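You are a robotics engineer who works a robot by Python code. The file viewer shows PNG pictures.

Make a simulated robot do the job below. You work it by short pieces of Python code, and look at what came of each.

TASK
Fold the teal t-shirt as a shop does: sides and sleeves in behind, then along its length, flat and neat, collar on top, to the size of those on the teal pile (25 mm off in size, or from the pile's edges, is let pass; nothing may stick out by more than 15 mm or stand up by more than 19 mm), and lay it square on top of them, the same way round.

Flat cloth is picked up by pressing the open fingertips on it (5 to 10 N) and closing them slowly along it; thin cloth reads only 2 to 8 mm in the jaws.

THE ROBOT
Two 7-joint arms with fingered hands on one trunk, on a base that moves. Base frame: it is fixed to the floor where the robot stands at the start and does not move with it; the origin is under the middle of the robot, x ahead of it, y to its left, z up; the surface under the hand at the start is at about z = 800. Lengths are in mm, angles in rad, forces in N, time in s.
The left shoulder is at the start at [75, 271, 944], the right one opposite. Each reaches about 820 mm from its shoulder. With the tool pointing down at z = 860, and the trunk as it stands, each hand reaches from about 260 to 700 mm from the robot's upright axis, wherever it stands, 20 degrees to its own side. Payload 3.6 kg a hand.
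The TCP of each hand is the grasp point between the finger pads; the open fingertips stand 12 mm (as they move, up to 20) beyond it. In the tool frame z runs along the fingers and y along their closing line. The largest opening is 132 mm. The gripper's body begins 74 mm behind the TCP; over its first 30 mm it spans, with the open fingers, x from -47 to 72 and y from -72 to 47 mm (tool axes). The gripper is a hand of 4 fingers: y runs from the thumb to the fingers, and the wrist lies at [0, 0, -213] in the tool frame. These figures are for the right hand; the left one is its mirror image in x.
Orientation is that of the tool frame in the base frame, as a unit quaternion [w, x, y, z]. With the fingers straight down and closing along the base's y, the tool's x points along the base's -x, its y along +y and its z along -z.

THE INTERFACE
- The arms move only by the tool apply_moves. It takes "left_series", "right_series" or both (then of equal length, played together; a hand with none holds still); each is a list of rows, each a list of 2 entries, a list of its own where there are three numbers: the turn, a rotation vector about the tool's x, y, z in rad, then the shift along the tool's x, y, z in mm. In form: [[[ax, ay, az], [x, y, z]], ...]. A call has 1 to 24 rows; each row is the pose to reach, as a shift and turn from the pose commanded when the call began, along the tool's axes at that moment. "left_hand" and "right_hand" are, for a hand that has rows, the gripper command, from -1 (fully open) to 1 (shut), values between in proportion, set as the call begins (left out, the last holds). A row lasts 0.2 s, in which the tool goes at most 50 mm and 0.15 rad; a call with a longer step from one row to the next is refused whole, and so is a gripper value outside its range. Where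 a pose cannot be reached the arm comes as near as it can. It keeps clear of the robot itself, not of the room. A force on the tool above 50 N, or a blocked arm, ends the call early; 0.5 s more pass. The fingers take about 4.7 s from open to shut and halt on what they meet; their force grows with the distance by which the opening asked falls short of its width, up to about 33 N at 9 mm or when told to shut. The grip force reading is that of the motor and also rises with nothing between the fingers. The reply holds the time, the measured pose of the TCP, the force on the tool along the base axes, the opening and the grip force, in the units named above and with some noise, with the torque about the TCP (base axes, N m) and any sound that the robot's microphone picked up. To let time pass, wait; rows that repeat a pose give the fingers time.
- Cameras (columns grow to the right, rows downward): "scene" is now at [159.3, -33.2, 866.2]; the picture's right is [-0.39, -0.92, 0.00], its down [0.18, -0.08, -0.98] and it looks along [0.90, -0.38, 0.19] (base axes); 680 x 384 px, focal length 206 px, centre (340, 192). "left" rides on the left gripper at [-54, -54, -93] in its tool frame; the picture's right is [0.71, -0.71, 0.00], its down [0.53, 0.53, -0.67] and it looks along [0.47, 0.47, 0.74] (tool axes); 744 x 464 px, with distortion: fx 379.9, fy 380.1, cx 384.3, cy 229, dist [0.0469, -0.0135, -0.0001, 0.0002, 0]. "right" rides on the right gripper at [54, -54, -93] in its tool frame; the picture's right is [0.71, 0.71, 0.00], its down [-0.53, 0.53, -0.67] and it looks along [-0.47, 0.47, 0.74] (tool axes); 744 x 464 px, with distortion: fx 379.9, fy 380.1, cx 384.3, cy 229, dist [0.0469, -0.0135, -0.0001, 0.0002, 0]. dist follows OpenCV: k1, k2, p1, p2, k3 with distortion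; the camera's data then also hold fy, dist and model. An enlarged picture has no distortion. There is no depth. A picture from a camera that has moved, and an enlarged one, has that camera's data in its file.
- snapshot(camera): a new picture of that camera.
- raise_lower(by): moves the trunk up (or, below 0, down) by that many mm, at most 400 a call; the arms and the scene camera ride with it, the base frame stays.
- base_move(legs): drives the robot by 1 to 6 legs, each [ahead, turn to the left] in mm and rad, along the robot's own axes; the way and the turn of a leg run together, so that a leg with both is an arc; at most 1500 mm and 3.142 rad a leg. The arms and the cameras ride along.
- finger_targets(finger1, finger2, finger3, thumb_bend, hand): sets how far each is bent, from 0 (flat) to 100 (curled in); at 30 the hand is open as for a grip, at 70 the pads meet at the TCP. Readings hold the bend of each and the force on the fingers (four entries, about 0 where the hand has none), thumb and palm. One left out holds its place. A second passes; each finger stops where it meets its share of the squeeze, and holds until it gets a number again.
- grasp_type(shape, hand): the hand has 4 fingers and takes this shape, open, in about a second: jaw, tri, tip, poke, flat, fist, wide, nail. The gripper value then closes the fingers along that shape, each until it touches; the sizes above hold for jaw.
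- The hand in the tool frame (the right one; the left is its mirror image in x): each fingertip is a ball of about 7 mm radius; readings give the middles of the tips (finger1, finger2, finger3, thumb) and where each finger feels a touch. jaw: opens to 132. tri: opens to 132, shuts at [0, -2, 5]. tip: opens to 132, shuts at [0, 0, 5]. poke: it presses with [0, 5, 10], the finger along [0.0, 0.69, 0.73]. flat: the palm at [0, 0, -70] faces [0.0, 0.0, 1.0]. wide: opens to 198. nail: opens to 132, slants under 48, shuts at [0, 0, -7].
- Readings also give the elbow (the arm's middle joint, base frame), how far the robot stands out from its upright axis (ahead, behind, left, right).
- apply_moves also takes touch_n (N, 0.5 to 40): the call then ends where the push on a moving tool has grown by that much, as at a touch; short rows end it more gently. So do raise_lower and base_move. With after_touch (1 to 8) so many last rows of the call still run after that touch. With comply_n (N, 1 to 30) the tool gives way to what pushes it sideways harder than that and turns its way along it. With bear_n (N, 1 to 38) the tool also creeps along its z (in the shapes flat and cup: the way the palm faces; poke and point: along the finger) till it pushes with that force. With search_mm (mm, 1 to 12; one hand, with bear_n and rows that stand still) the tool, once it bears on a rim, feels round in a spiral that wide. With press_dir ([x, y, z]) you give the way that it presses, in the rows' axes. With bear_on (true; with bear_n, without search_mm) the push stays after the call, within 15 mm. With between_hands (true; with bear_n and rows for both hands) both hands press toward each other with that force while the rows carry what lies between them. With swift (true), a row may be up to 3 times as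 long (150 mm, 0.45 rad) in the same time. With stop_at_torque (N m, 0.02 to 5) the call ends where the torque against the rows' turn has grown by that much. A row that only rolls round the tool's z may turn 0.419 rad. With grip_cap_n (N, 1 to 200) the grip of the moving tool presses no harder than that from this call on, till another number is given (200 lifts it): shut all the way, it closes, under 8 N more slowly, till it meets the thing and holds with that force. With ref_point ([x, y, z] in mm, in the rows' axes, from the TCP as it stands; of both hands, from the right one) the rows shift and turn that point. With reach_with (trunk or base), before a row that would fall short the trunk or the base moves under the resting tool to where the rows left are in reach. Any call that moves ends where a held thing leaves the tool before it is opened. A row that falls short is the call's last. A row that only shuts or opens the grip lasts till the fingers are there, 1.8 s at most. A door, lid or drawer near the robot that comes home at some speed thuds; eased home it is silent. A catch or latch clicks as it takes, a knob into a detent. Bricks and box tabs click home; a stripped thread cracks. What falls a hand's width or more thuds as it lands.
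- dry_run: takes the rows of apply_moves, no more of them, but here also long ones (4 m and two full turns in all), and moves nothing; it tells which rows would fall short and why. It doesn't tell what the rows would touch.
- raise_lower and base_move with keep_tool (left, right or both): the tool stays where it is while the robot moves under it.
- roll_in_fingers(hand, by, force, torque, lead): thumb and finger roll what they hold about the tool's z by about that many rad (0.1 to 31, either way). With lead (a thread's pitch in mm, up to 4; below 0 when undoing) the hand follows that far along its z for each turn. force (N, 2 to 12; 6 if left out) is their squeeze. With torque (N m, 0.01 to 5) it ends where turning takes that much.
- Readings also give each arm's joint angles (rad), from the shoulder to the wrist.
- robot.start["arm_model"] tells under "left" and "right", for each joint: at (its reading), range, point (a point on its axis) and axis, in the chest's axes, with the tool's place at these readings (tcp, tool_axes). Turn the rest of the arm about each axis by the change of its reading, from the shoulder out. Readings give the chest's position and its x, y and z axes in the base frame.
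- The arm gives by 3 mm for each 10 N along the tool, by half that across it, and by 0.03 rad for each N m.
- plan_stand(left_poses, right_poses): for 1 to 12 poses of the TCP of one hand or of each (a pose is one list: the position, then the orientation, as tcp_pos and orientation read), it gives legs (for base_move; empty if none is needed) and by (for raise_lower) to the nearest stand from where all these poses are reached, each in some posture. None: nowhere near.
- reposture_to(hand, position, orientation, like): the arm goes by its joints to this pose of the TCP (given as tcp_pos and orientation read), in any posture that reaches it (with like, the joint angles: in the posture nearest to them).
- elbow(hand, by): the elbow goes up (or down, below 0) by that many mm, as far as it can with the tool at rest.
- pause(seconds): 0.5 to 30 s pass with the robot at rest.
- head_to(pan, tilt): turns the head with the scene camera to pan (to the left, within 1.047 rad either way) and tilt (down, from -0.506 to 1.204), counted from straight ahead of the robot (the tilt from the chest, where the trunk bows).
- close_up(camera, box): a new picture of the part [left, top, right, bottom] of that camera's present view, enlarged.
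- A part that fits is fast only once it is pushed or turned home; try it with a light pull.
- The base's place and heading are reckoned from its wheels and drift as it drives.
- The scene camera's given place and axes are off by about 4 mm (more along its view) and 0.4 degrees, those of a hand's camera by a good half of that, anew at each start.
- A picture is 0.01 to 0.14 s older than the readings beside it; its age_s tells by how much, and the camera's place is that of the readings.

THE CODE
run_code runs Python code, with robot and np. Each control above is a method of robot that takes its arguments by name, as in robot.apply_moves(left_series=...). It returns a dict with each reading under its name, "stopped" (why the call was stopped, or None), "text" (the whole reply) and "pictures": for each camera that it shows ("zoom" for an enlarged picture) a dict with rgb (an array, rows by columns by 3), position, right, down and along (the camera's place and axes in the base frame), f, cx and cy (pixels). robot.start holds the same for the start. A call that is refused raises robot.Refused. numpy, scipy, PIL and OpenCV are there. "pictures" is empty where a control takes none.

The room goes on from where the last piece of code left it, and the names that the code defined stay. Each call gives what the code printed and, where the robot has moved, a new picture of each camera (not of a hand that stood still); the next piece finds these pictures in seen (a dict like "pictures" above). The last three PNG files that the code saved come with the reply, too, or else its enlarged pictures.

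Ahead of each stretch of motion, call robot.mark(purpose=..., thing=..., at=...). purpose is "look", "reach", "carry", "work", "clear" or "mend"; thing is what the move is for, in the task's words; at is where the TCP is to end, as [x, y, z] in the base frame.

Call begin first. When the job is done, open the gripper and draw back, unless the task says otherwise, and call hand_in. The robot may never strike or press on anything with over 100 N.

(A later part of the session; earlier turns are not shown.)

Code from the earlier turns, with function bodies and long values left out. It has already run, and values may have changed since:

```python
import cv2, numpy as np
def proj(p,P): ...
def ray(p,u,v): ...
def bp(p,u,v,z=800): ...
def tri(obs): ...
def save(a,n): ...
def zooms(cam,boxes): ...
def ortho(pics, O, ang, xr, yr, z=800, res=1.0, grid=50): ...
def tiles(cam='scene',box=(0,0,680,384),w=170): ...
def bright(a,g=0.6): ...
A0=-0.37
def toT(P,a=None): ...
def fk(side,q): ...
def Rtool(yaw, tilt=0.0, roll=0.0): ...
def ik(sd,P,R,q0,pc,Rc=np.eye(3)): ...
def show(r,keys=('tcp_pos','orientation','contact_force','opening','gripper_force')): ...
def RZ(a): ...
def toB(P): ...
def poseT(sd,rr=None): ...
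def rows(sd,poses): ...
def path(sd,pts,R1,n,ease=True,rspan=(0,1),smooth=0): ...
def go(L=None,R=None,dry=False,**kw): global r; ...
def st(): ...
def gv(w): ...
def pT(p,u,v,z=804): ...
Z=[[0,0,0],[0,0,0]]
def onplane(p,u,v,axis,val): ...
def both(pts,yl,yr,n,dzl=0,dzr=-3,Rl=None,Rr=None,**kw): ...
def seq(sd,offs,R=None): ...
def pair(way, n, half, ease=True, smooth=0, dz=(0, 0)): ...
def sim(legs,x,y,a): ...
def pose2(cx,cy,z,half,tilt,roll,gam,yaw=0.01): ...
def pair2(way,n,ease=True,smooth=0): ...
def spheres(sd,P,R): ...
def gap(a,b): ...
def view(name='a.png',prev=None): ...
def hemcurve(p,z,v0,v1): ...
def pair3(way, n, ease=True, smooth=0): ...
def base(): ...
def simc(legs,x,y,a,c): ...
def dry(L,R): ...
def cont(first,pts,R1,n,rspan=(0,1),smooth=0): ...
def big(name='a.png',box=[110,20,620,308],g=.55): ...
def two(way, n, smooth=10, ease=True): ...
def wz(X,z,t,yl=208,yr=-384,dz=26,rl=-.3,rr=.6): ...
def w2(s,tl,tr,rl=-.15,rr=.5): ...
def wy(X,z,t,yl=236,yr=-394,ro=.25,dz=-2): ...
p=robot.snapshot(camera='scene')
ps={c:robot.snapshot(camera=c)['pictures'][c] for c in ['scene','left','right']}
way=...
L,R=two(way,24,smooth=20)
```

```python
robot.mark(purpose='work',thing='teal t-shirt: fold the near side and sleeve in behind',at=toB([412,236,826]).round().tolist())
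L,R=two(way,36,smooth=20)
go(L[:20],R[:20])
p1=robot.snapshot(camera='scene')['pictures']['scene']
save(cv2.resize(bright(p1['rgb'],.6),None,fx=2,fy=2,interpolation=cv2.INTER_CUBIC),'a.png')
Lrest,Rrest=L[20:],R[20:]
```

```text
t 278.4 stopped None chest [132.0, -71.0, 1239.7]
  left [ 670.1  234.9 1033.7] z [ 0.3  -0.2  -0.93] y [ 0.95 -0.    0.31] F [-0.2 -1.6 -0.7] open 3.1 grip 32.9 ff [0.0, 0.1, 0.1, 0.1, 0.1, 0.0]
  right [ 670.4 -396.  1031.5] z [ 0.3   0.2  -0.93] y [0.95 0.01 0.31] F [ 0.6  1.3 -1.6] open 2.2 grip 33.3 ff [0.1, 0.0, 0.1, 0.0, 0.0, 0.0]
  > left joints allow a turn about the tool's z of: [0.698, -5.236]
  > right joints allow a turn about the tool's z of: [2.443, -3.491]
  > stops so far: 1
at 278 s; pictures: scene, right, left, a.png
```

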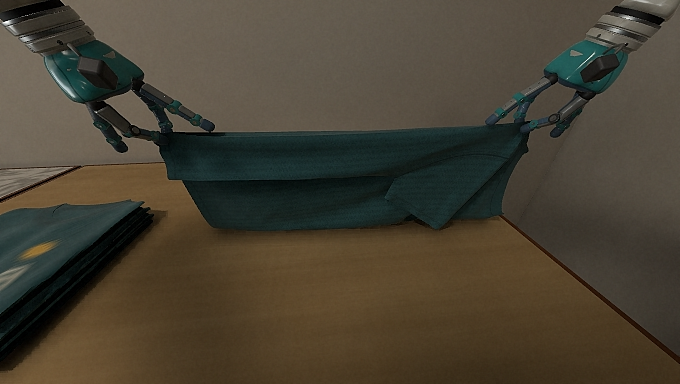

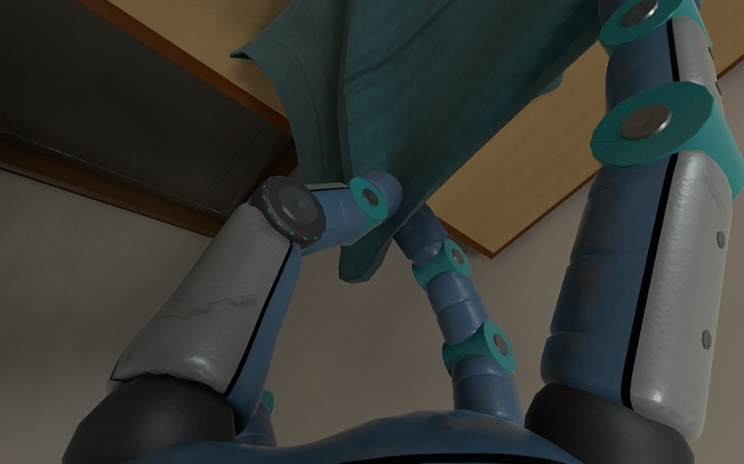

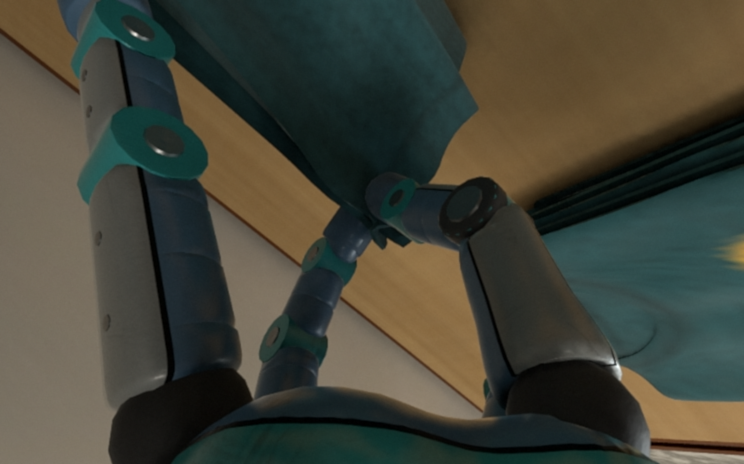

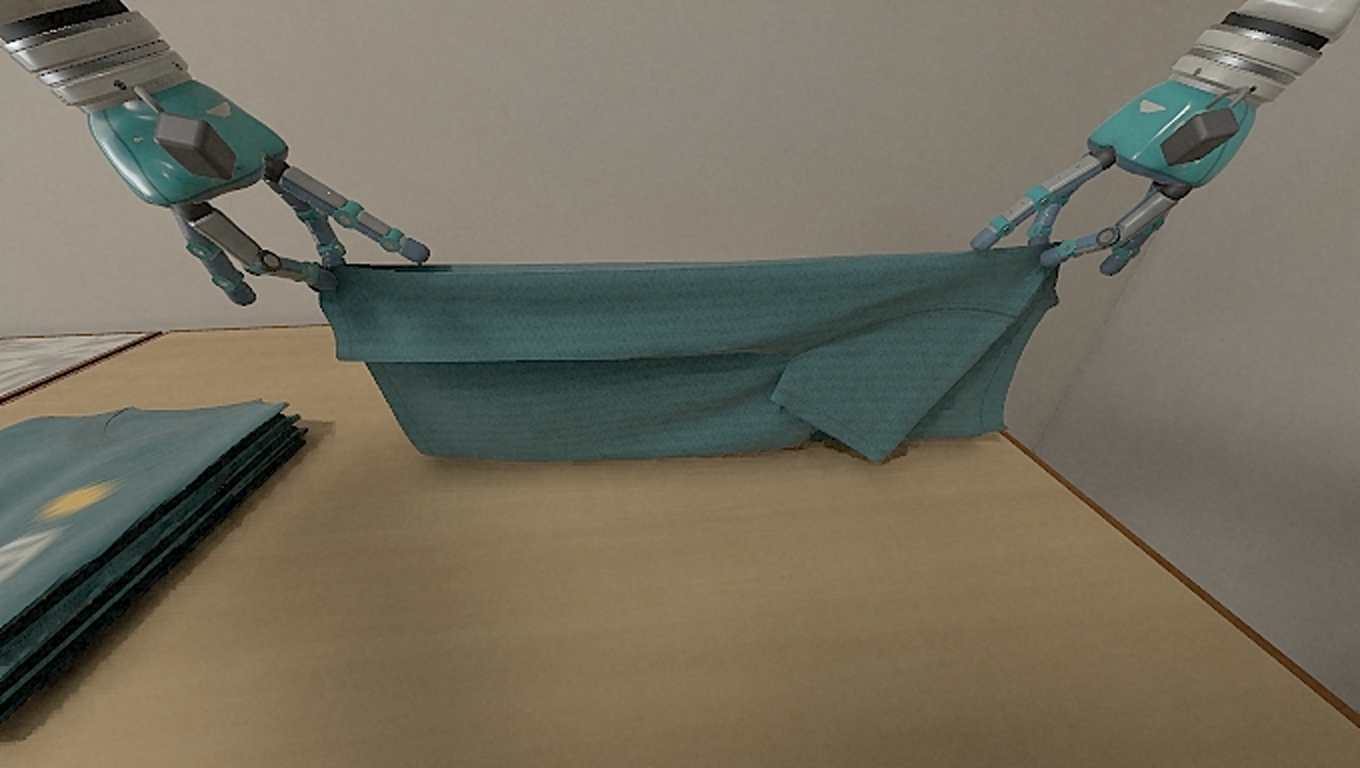

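```python
go(Lrest,Rrest)
z=big('a.png',box=[0,60,680,384])
```

```text
t 284.0 stopped None chest [131.8, -70.9, 1238.6]
  left [411.3 235.6 827.2] z [-0. -0. -1.] y [ 1. -0. -0.] F [ 0.5 -1.2  0. ] open 3.0 grip 32.9 ff [0.1, 0.0, 0.0, 0.0, 0.1, 0.0]
  right [ 411.2 -392.4  823.6] z [ 0.    0.01 -1.  ] y [1. 0. 0.] F [0.5 1.3 0.3] open 2.2 grip 33.3 ff [0.1, 0.1, 0.0, 0.1, 0.1, 0.0]
  > left joints allow a turn about the tool's z of: [2.094, -5.585]
  > right joints allow a turn about the tool's z of: [2.967, -4.712]
  > stops so far: 1
at 284 s; pictures: scene, right, left, a.png
```

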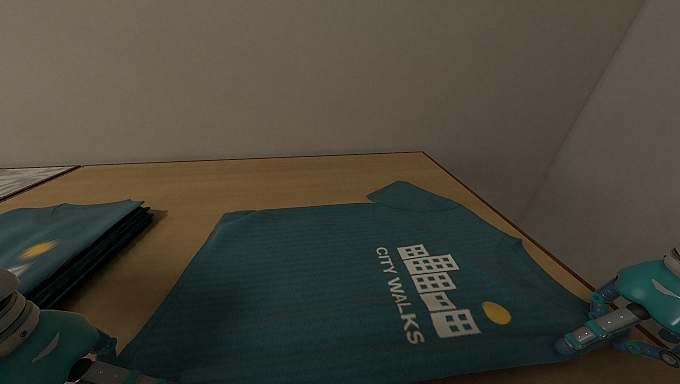

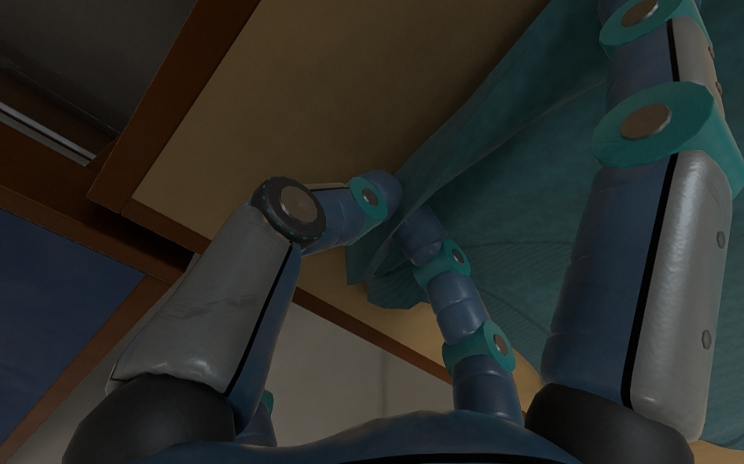

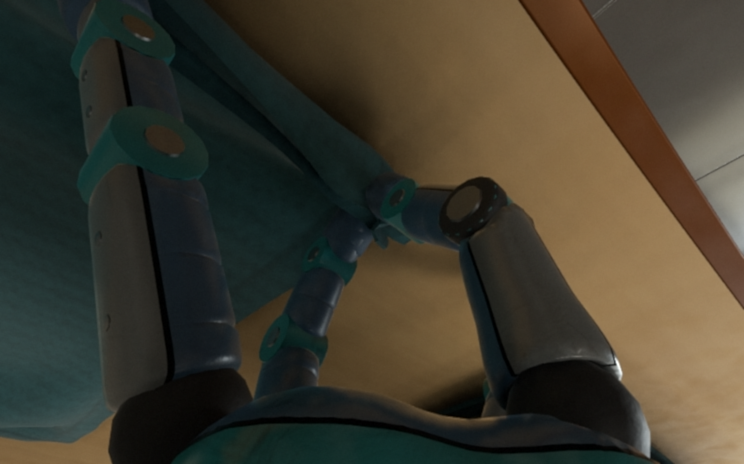

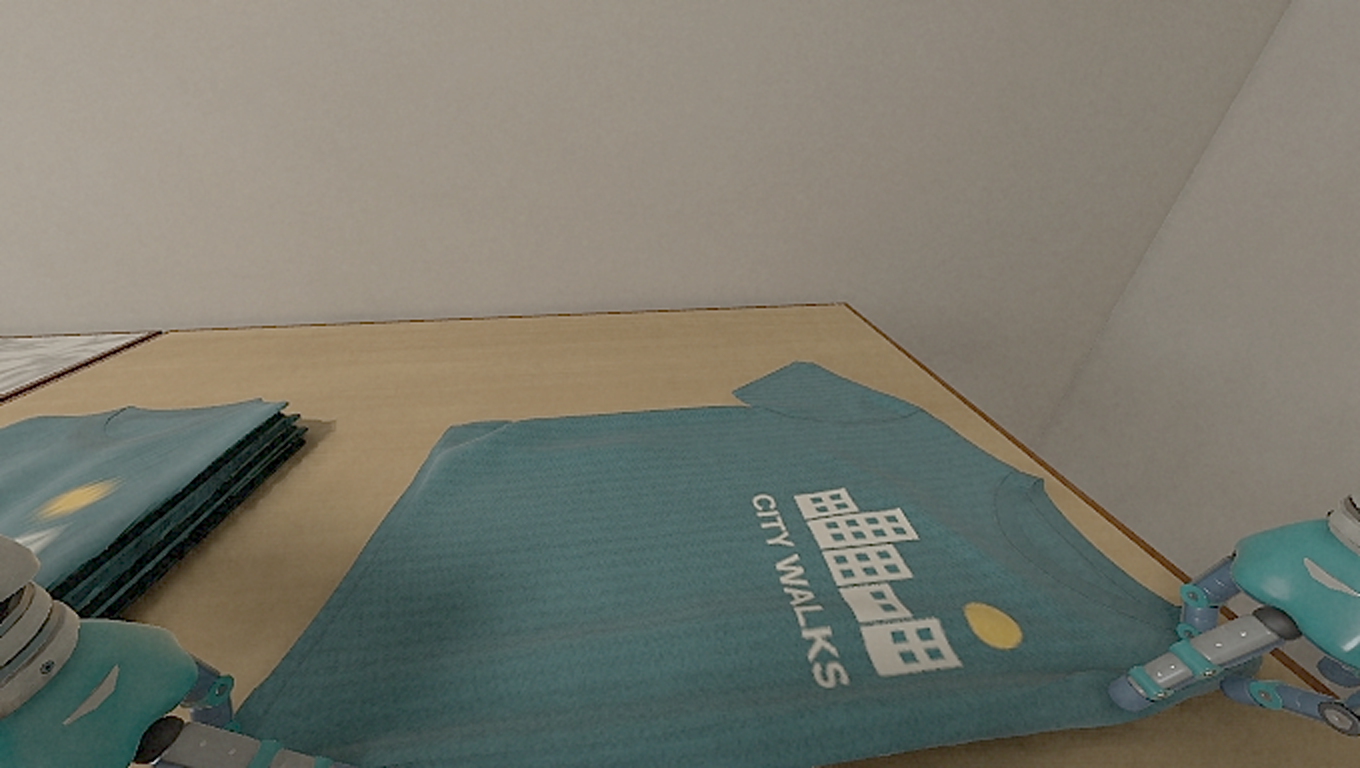

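```python
st()
P=tiles('scene',(100,150,680,384),200)
im,raw=ortho(P,(0,0),A0,(330,1000),(-520,450),804,1.0)
save(im,'a.png')
```

```text
t 284.0 stopped None chest [131.8, -70.9, 1238.6]
  left [411.3 235.6 827.2] z [-0. -0. -1.] y [ 1. -0. -0.] F [ 0.5 -1.2  0. ] open 3.0 grip 32.9 ff [0.1, 0.0, 0.0, 0.0, 0.1, 0.0]
  right [ 411.2 -392.4  823.6] z [ 0.    0.01 -1.  ] y [1. 0. 0.] F [0.5 1.3 0.3] open 2.2 grip 33.3 ff [0.1, 0.1, 0.0, 0.1, 0.1, 0.0]
  > left joints allow a turn about the tool's z of: [2.094, -5.585]
  > right joints allow a turn about the tool's z of: [2.967, -4.712]
  > stops so far: 1
at 284 s; pictures: a.png
```

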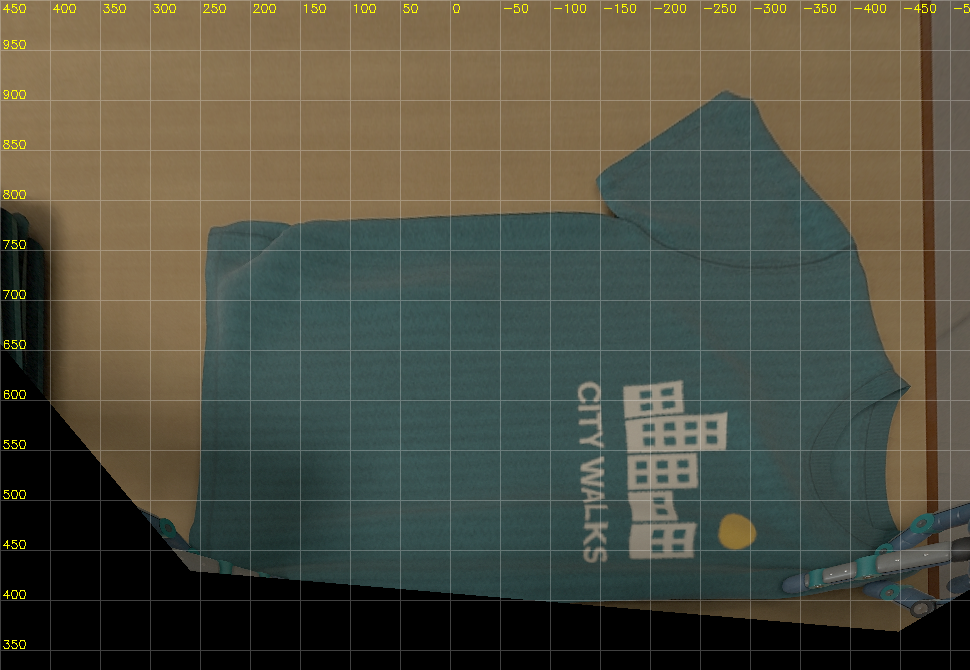

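```python
robot.mark(purpose='clear',thing='teal t-shirt: let go of the near fold',at=toB([380,236,826]).round().tolist())
offs=[[-x,0,0] for x in (2,5,9,13,17,21,25,29,32)]
go(seq('left',offs),seq('right',offs),left_hand=gv(46),right_hand=gv(46))
robot.mark(purpose='reach',thing='teal t-shirt: far fold line',at=toB([675,228,900]).round().tolist())
R0=Rtool(0,0,0)
L=path('left',[[375,236,880],[420,234,915],[675,228,900]],R0,14,smooth=25)
R=path('right',[[375,-393,877],[420,-392,912],[675,-388,897]],R0,14,smooth=25)
print(dry(L,R))
go(L,R)
r=robot.head_to(pan=-0.1,tilt=0.8);st()
P=tiles('scene',(60,60,680,384),200)
im,raw=ortho(P,(0,0),A0,(330,1000),(-520,450),804,1.0)
save(im,'a.png')
```

```text
t 287.2 stopped None chest [131.7, -70.9, 1238.5]
  left [379.7 236.  827. ] z [-0. -0. -1.] y [ 1.  0. -0.] F [0. 0. 0.] open 46.8 grip 0.1 ff [0.0, 0.0, 0.0, 0.1, 0.0, 0.1]
  right [ 380.2 -392.3  822.9] z [ 0.  0. -1.] y [1. 0. 0.] F [ 0.3 -0.2  0. ] open 46.3 grip 0.1 ff [0.0, 0.0, 0.0, 0.1, 0.0, 0.0]
  > left joints allow a turn about the tool's z of: [2.269, -5.585]
  > right joints allow a turn about the tool's z of: [2.967, -4.712]
  > stops so far: 1
every row is in reach
t 290.5 stopped None chest [132.2, -71.1, 1239.2]
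  left [675.4 227.8 899.2] z [-0. -0. -1.] y [ 1.  0. -0.] F [ 0.3 -0.1 -0.6] open 46.8 grip 0.0 ff [0.0, 0.1, 0.1, 0.0, 0.0, 0.0]
  right [ 676.  -388.6  896.5] z [-0. -0. -1.] y [ 1.  0. -0.] F [ 0.2 -0.2  0.1] open 46.2 grip 0.0 ff [0.0, 0.0, 0.0, 0.1, 0.1, 0.0]
  > left joints allow a turn about the tool's z of: [0.524, -5.411]
  > right joints allow a turn about the tool's z of: [2.443, -3.491]
  > stops so far: 1
t 291.6 stopped None chest [132.1, -71.1, 1239.2]
  left [675.3 227.6 899.8] z [-0. -0. -1.] y [ 1.  0. -0.] F [ 0.2  0.2 -0.3] open 46.8 grip 0.0 ff [0.0, 0.0, 0.0, 0.1, 0.1, 0.0]
  right [ 675.7 -388.4  895.9] z [-0. -0. -1.] y [ 1.  0. -0.] F [ 0.2 -0.3  0. ] open 46.2 grip 0.1 ff [0.0, 0.1, 0.0, 0.0, 0.0, 0.1]
  > stops so far: 1
at 292 s; pictures: scene, right, left, a.png
```

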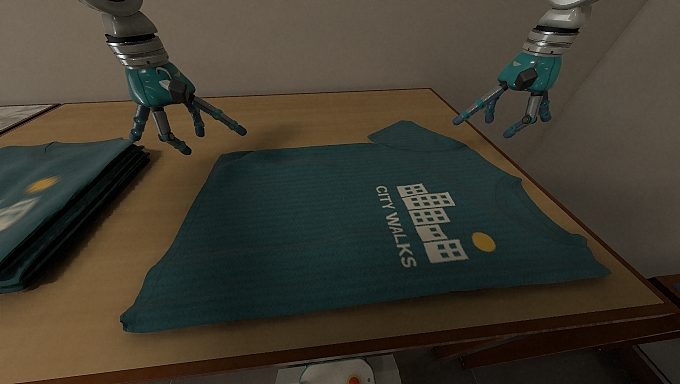

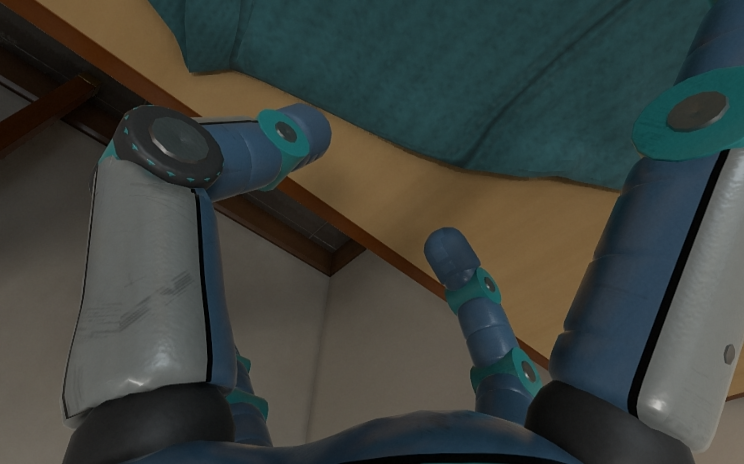

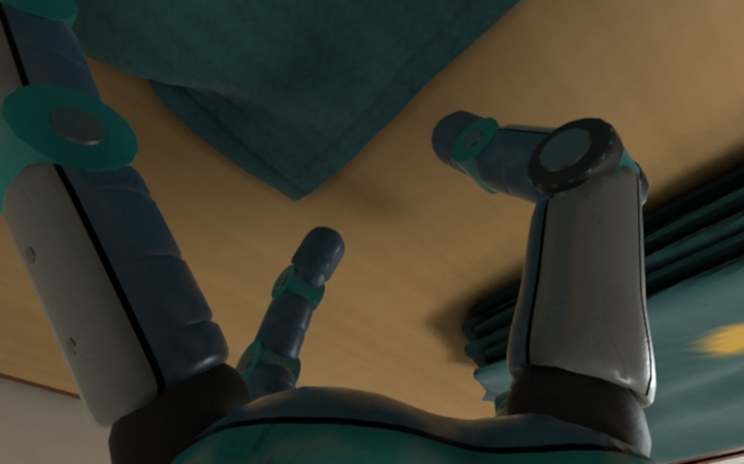

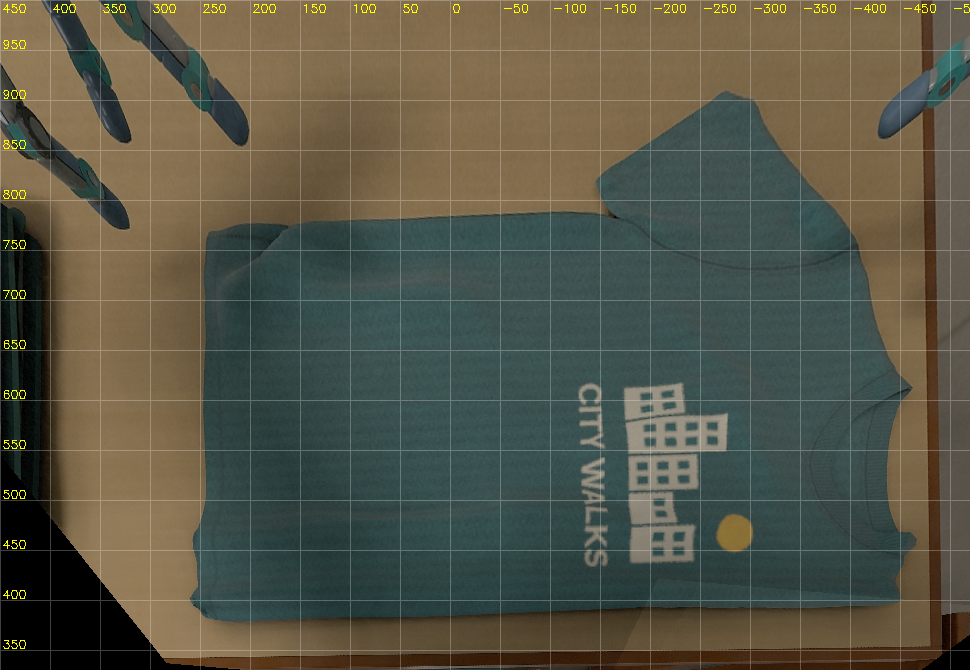

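```python
z1=robot.close_up(camera='scene',box=[100,220,340,356])['pictures']['zoom']
z2=robot.close_up(camera='scene',box=[420,180,660,316])['pictures']['zoom']
z3=robot.close_up(camera='scene',box=[170,120,340,216])['pictures']['zoom']
save(np.vstack([bright(z1['rgb'],.5),bright(z2['rgb'],.5),bright(z3['rgb'],.5)]),'a.png')
im,raw=ortho([seen['left']],(0,0),A0,(600,850),(50,350),804,0.4,grid=25);
im2,raw=ortho([seen['right']],(0,0),A0,(600,850),(-500,-200),804,0.4,grid=25);
save(np.hstack([im,im2]),'b.png')
```

```text
at 292 s; pictures: a.png, b.png
```

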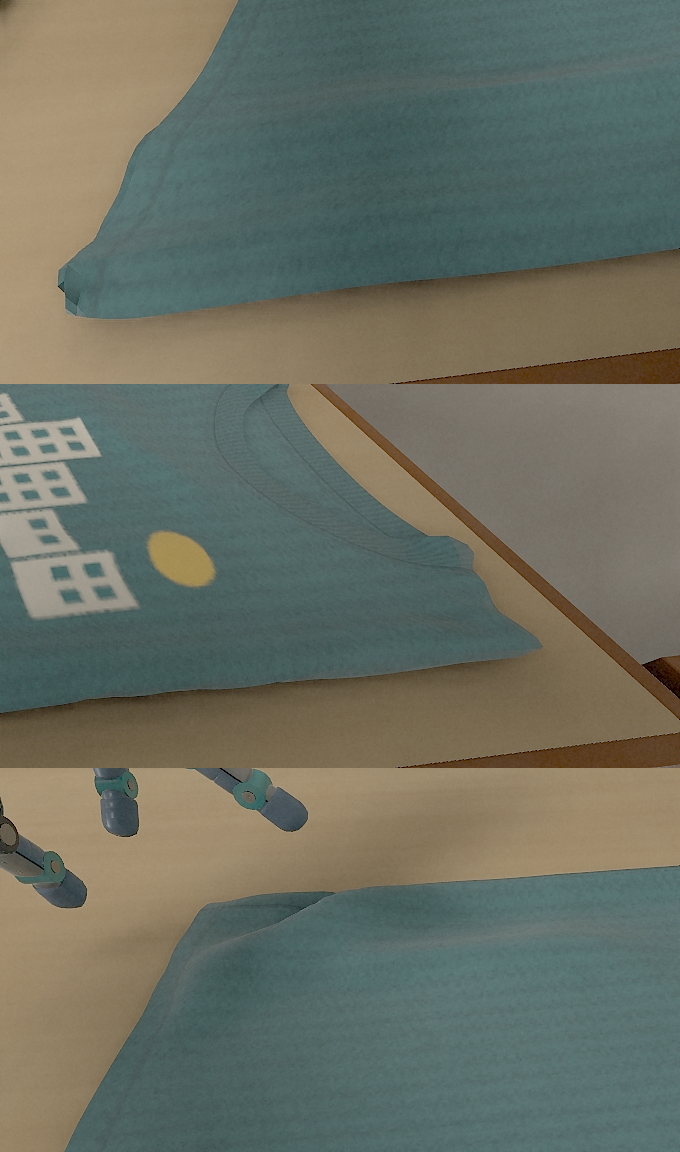

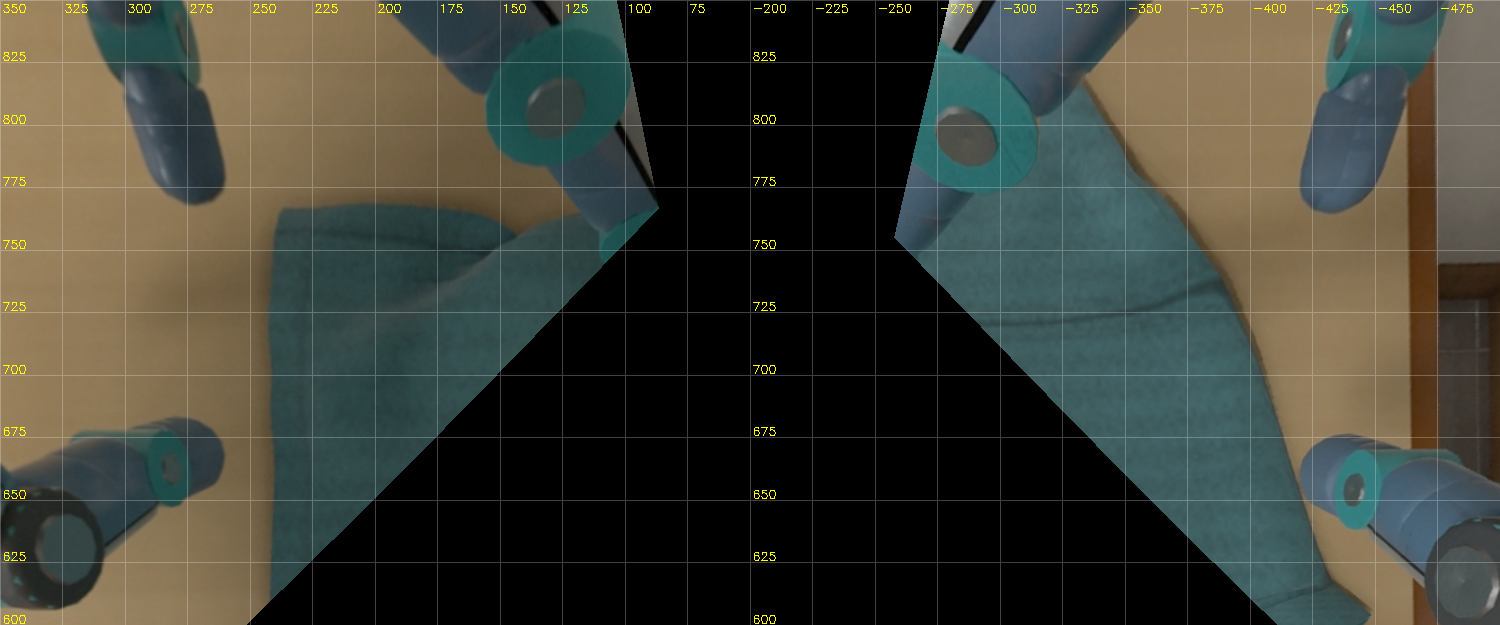

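```python
robot.mark(purpose='reach',thing='teal t-shirt: far fold line',at=toB([663,222,815]).round().tolist())
L=path('left',[[663,222,826]],R0,6)
R=path('right',[[670,-375,823]],R0,6)
go(L,R)
r=robot.apply_moves(left_series=[Z]*6,right_series=[Z]*6,bear_n=7);st()
S=[[[0,0,0],[0,-2.3*(i+1),0]] for i in range(11)]
r=robot.apply_moves(left_series=S,right_series=S,bear_n=7,left_hand=1,right_hand=1);st()
```

```text
t 293.4 stopped None chest [132.0, -71.0, 1239.9]
  left [663.  222.7 825.4] z [-0.  0. -1.] y [ 1.  0. -0.] F [-0.1 -0.   0. ] open 46.8 grip 0.0 ff [0.1, 0.0, 0.0, 0.1, 0.0, 0.1]
  right [ 670.3 -374.9  823. ] z [-0. -0. -1.] y [ 1.  0. -0.] F [ 0.1 -0.4  0.1] open 46.2 grip 0.0 ff [0.1, 0.1, 0.0, 0.0, 0.1, 0.1]
  > left joints allow a turn about the tool's z of: [0.524, -5.411]
  > right joints allow a turn about the tool's z of: [2.618, -3.491]
  > stops so far: 1
t 294.9 stopped None chest [131.1, -70.5, 1240.0]
  left [663.4 222.2 815.9] z [ 0. -0. -1.] y [1. 0. 0.] F [0.  1.  6.2] open 47.4 grip 0.1 ff [0.0, 0.0, 0.1, 0.1, 0.0, 0.0]
  right [ 670.6 -374.9  812.4] z [ 0. -0. -1.] y [1. 0. 0.] F [-0.1 -0.4  6.5] open 46.9 grip 0.0 ff [0.0, 0.2, 0.1, 0.1, 0.0, 0.0]
  > left joints allow a turn about the tool's z of: [0.524, -5.236]
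  > right joints allow a turn about the tool's z of: [2.618, -3.491]
  > stops so far: 1
t 297.6 stopped None chest [131.6, -70.7, 1239.8]
  left [639.1 222.8 815.1] z [ 0. -0. -1.] y [ 1. -0.  0.] F [1.3 0.3 4.8] open 3.4 grip 33.5 ff [0.0, 0.0, 0.0, 0.1, 0.0, 0.0]
  right [ 646.9 -374.7  812.3] z [ 0. -0. -1.] y [1. 0. 0.] F [0.9 0.  6.3] open 0.6 grip 32.9 ff [0.0, 0.0, 0.0, 0.0, 0.1, 0.0]
  > left joints allow a turn about the tool's z of: [0.698, -5.236]
  > right joints allow a turn about the tool's z of: [2.443, -3.491]
  > stops so far: 1
at 298 s; pictures: scene, right, left
```

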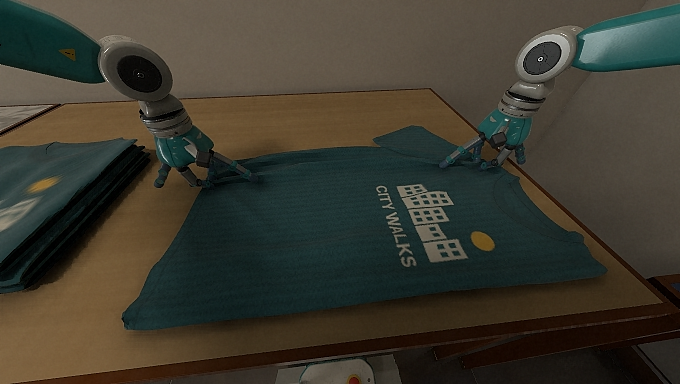

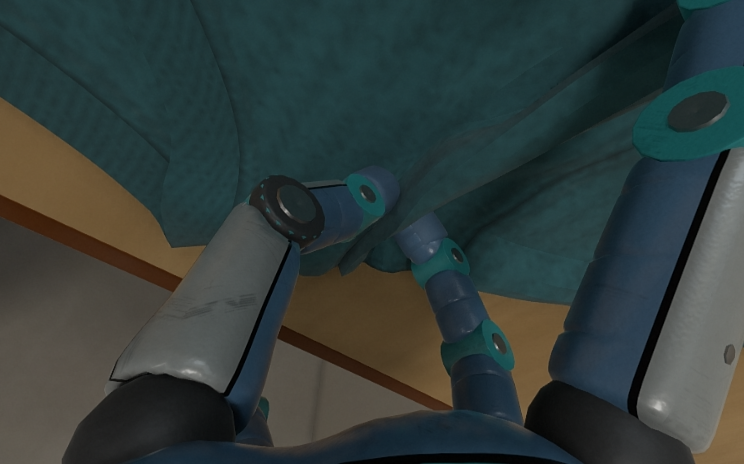

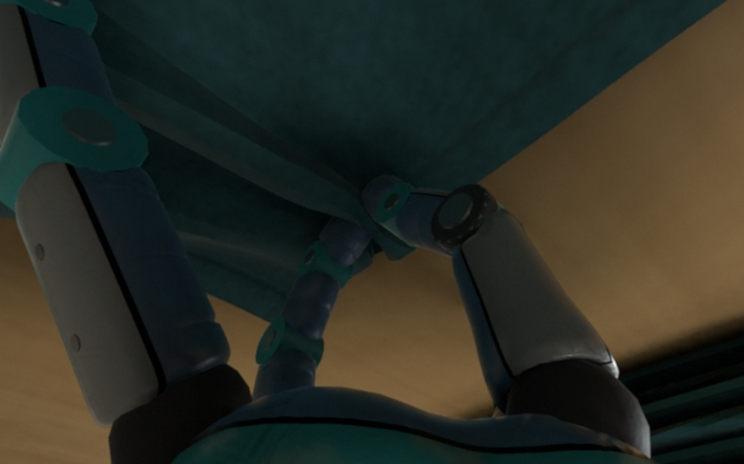

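```python
robot.mark(purpose='work',thing='teal t-shirt: fold the far side and sleeve in behind',at=toB([425,222,1046]).round().tolist())
def wc(X,z,t=0,ro=0): return (X,223.5,z,t,-ro,X+8,-375.5,z-2,t,ro)
way=[wc(639,815)]
for a in np.radians([8,18,30,42,54,66,75,83]):
    rad=243-9*min(1,a/0.6)
    way.append(wc(396+rad*np.cos(a),814+rad*np.sin(a),0,0.2*min(1,a/0.6)))
L,R=two(way,22,smooth=8)
print([p[0].round().tolist() for p in L[::3]],L[-1][0])
print(dry(L,R))
```

```text
[[638.0, 224.0, 820.0], [630.0, 224.0, 863.0], [612.0, 224.0, 908.0], [586.0, 224.0, 950.0], [550.0, 224.0, 988.0], [507.0, 224.0, 1018.0], [459.0, 224.0, 1039.0], [425.0, 224.0, 1046.0]] [ 424.51742636  223.5        1046.25579948]
every row is in reach
at 298 s; pictures: scene
```

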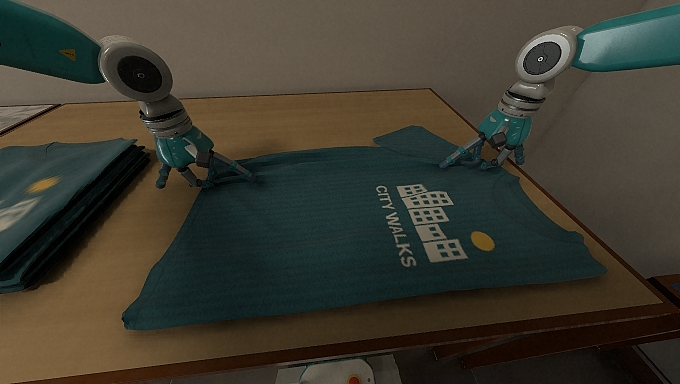

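```python
go(L,R)
z=big('a.png',box=[0,0,680,384])
```

```text
t 302.9 stopped None chest [131.7, -71.0, 1239.9]
  left [ 424.   221.6 1044.5] z [-0.   -0.2  -0.98] y [ 1.  0. -0.] F [-0.2 -0.5 -0.5] open 4.1 grip 32.7 ff [0.0, 0.0, 0.0, 0.0, 0.0, 0.0]
  right [ 431.8 -374.5 1042. ] z [-0.    0.2  -0.98] y [ 1.   -0.01 -0.  ] F [ 0.1 -0.1 -1.2] open 0.6 grip 32.6 ff [0.1, 0.0, 0.1, 0.0, 0.0, 0.1]
  > left joints allow a turn about the tool's z of: [1.222, -4.712]
  > right joints allow a turn about the tool's z of: [2.094, -3.665]
  > stops so far: 1
at 303 s; pictures: scene, right, left, a.png
```

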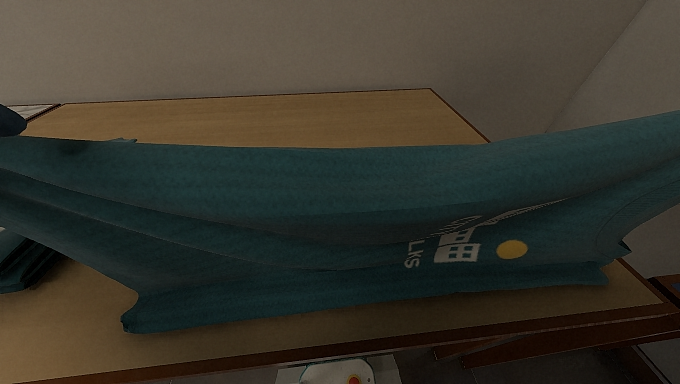

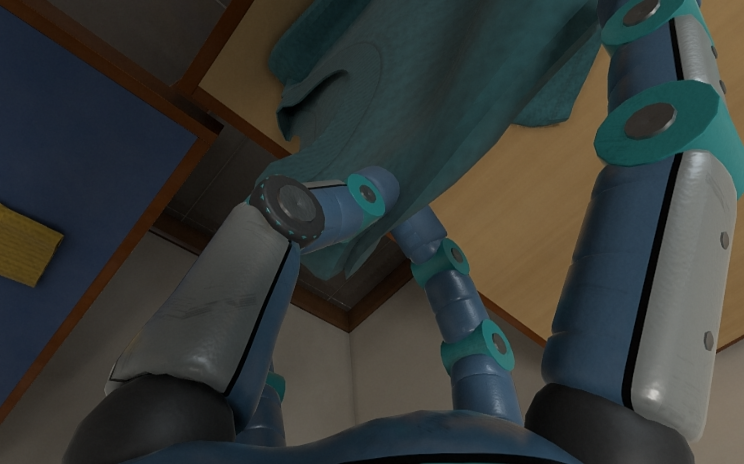

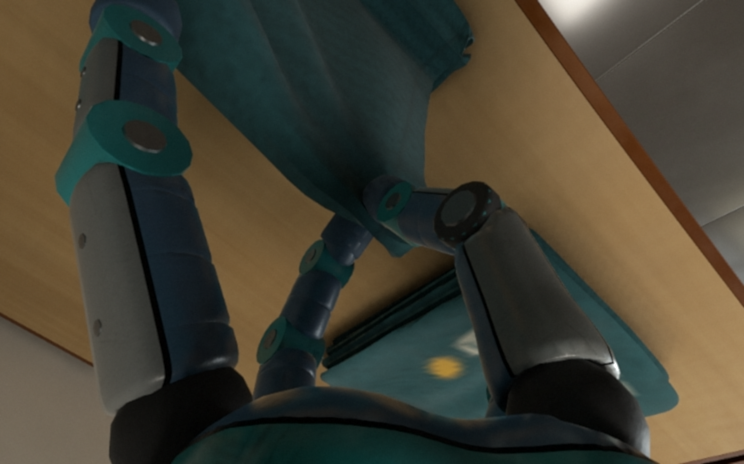

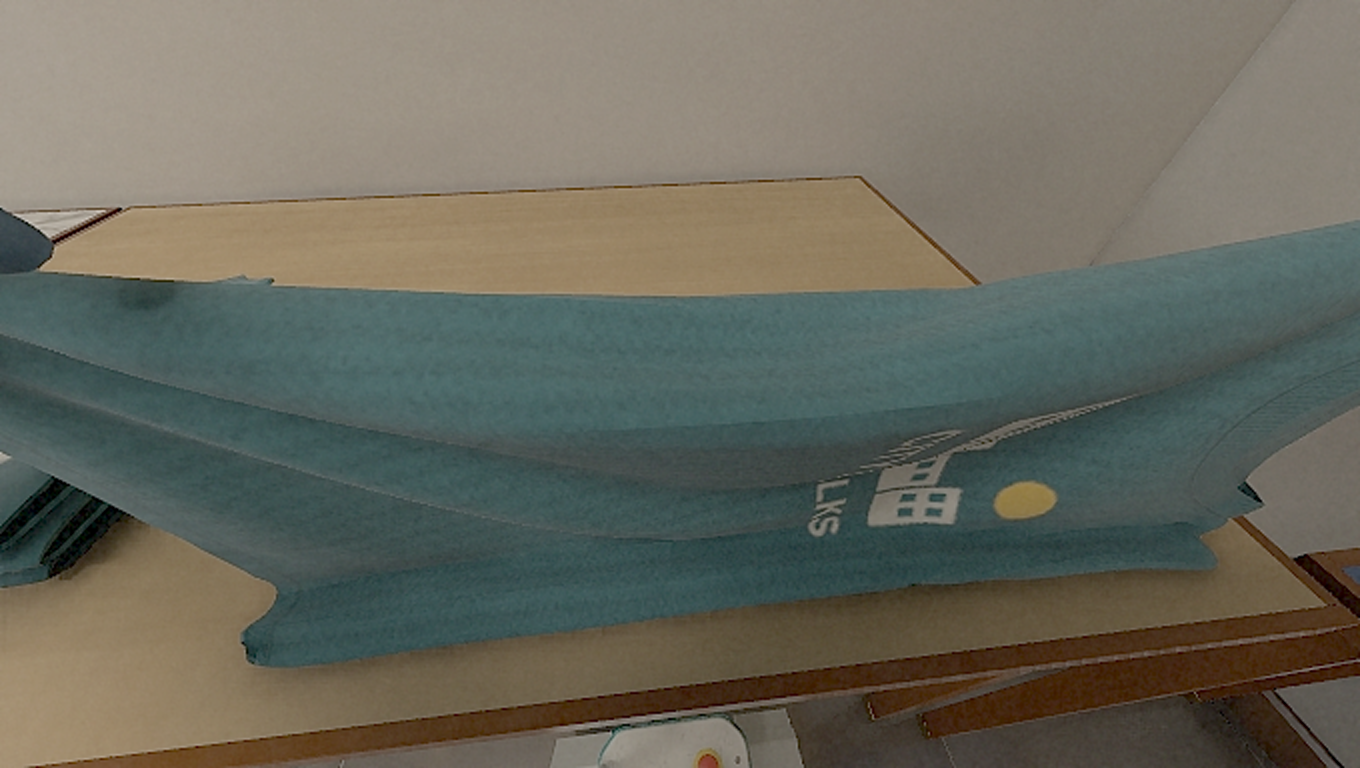

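```python
go(path('left',[[422,230,1056]],None,5),path('right',[[430,-383,1055]],None,5))
z=big('a.png',box=[0,0,680,384])
zr=robot.close_up(camera='right',box=[380,0,680,187])['pictures']['zoom']
save(bright(zr['rgb'],.5),'b.png')
```

```text
t 305.3 stopped None chest [131.5, -70.9, 1237.4]
  left [ 421.8  229.9 1055.8] z [-0.   -0.2  -0.98] y [ 1.  0. -0.] F [ 0.  -0.9 -0.7] open 4.1 grip 33.0 ff [0.0, 0.1, 0.1, 0.1, 0.0, 0.0]
  right [ 429.6 -383.2 1055.1] z [-0.    0.2  -0.98] y [ 1.   -0.01 -0.  ] F [ 0.3  0.3 -1.5] open 0.6 grip 33.2 ff [0.0, 0.0, 0.0, 0.0, 0.0, 0.0]
  > left joints allow a turn about the tool's z of: [1.047, -4.712]
  > right joints allow a turn about the tool's z of: [2.269, -3.665]
  > stops so far: 1
at 306 s; pictures: scene, right, left, a.png, b.png
```

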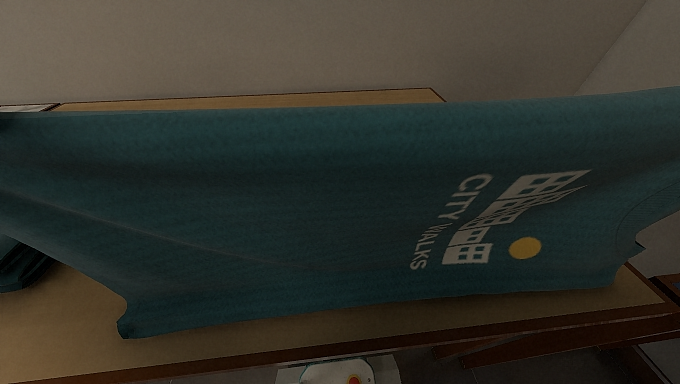

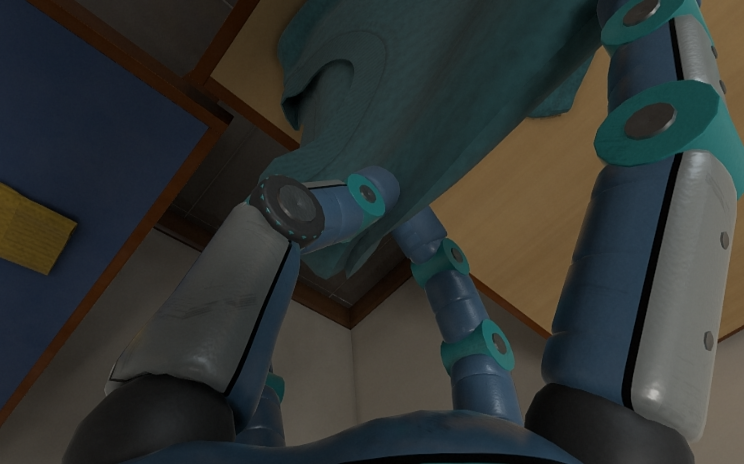

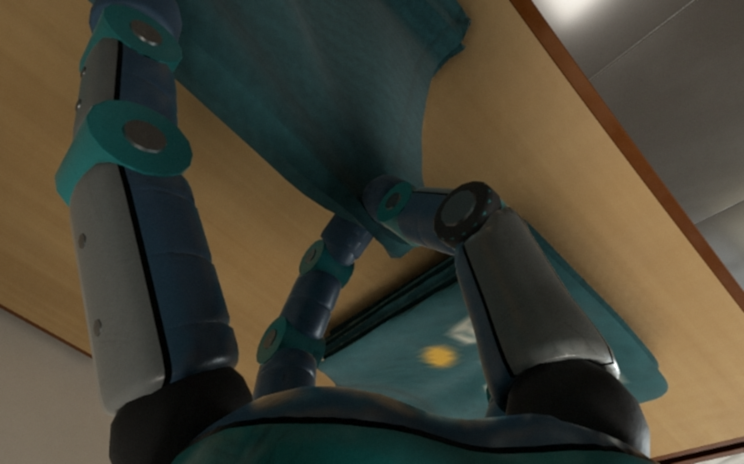

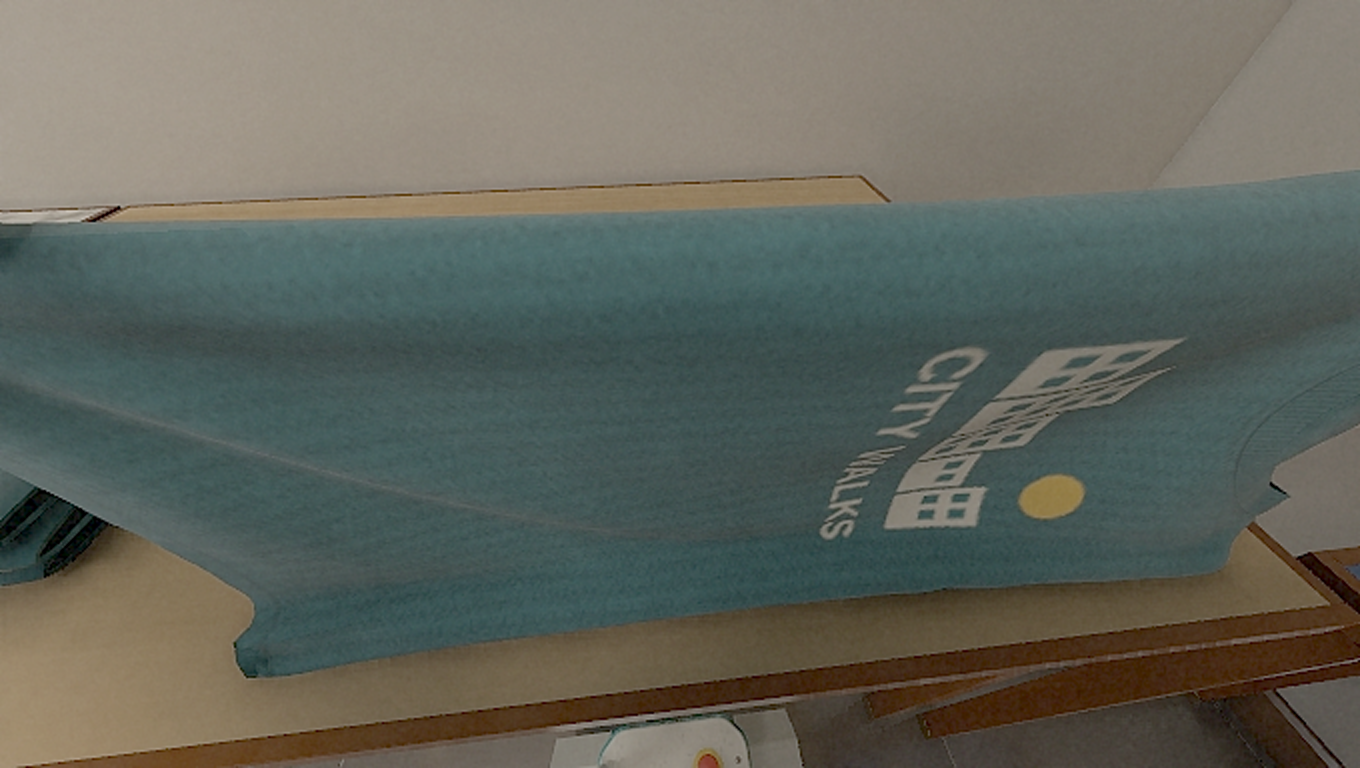

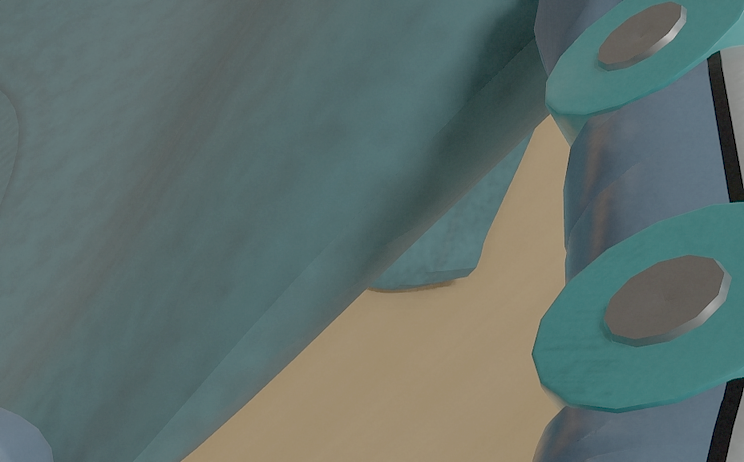

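```python
print(pT(seen['right'],570,110),pT(seen['right'],530,116),pT(seen['right'],595,55))
way=[(422,230,1056,0,-.2,430,-383,1055,0,.2),(455,230,1034,0,-.2,463,-383,1033,0,.2),(612,228,858,0,-.08,620,-381,856,0,.08),(636,226,828,0,0,644,-379,825,0,0)]
L,R=two(way,20,smooth=12);print(dry(L,R))
```

```text
[ 623.3 -267.7  804. ] [ 597.  -298.4  804. ] [ 596.  -225.9  804. ]
every row is in reach
at 306 s; pictures: scene
```

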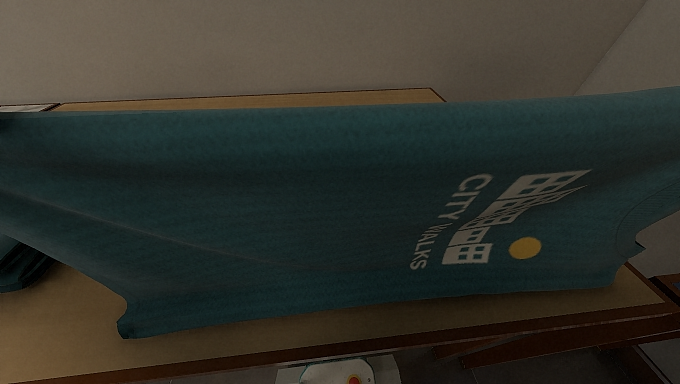

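```python
robot.mark(purpose='work',thing='teal t-shirt: fold the far side and sleeve in behind',at=toB([636,226,828]).round().tolist())
way=[(422,230,1056,0,-.2,430,-383,1055,0,.2),(432,230.5,1039,0,-.2,440,-383.5,1038,0,.2),(612,229,858,0,-.08,620,-382,856,0,.08),(636,227,828,0,0,644,-380,825,0,0)]
L,R=two(way,22,smooth=8)
go(L,R)
P=tiles('scene',(60,100,680,384),200)
im,raw=ortho(P,(0,0),A0,(330,800),(-520,350),810,.8)
save(im,'a.png')
```

```text
t 310.8 stopped None chest [132.1, -70.9, 1238.7]
  left [636.  227.7 828.5] z [ 0.    0.01 -1.  ] y [ 1. -0.  0.] F [ 0.1  0.  -0.4] open 4.1 grip 32.6 ff [0.0, 0.1, 0.0, 0.0, 0.0, 0.0]
  right [ 643.9 -379.4  824.9] z [-0. -0. -1.] y [ 1.  0. -0.] F [-0.1  0.4  0.1] open 0.6 grip 33.1 ff [0.0, 0.1, 0.0, 0.0, 0.0, 0.0]
  > left joints allow a turn about the tool's z of: [0.698, -5.76]
  > right joints allow a turn about the tool's z of: [2.443, -3.491]
  > stops so far: 1
at 311 s; pictures: scene, right, left, a.png
```

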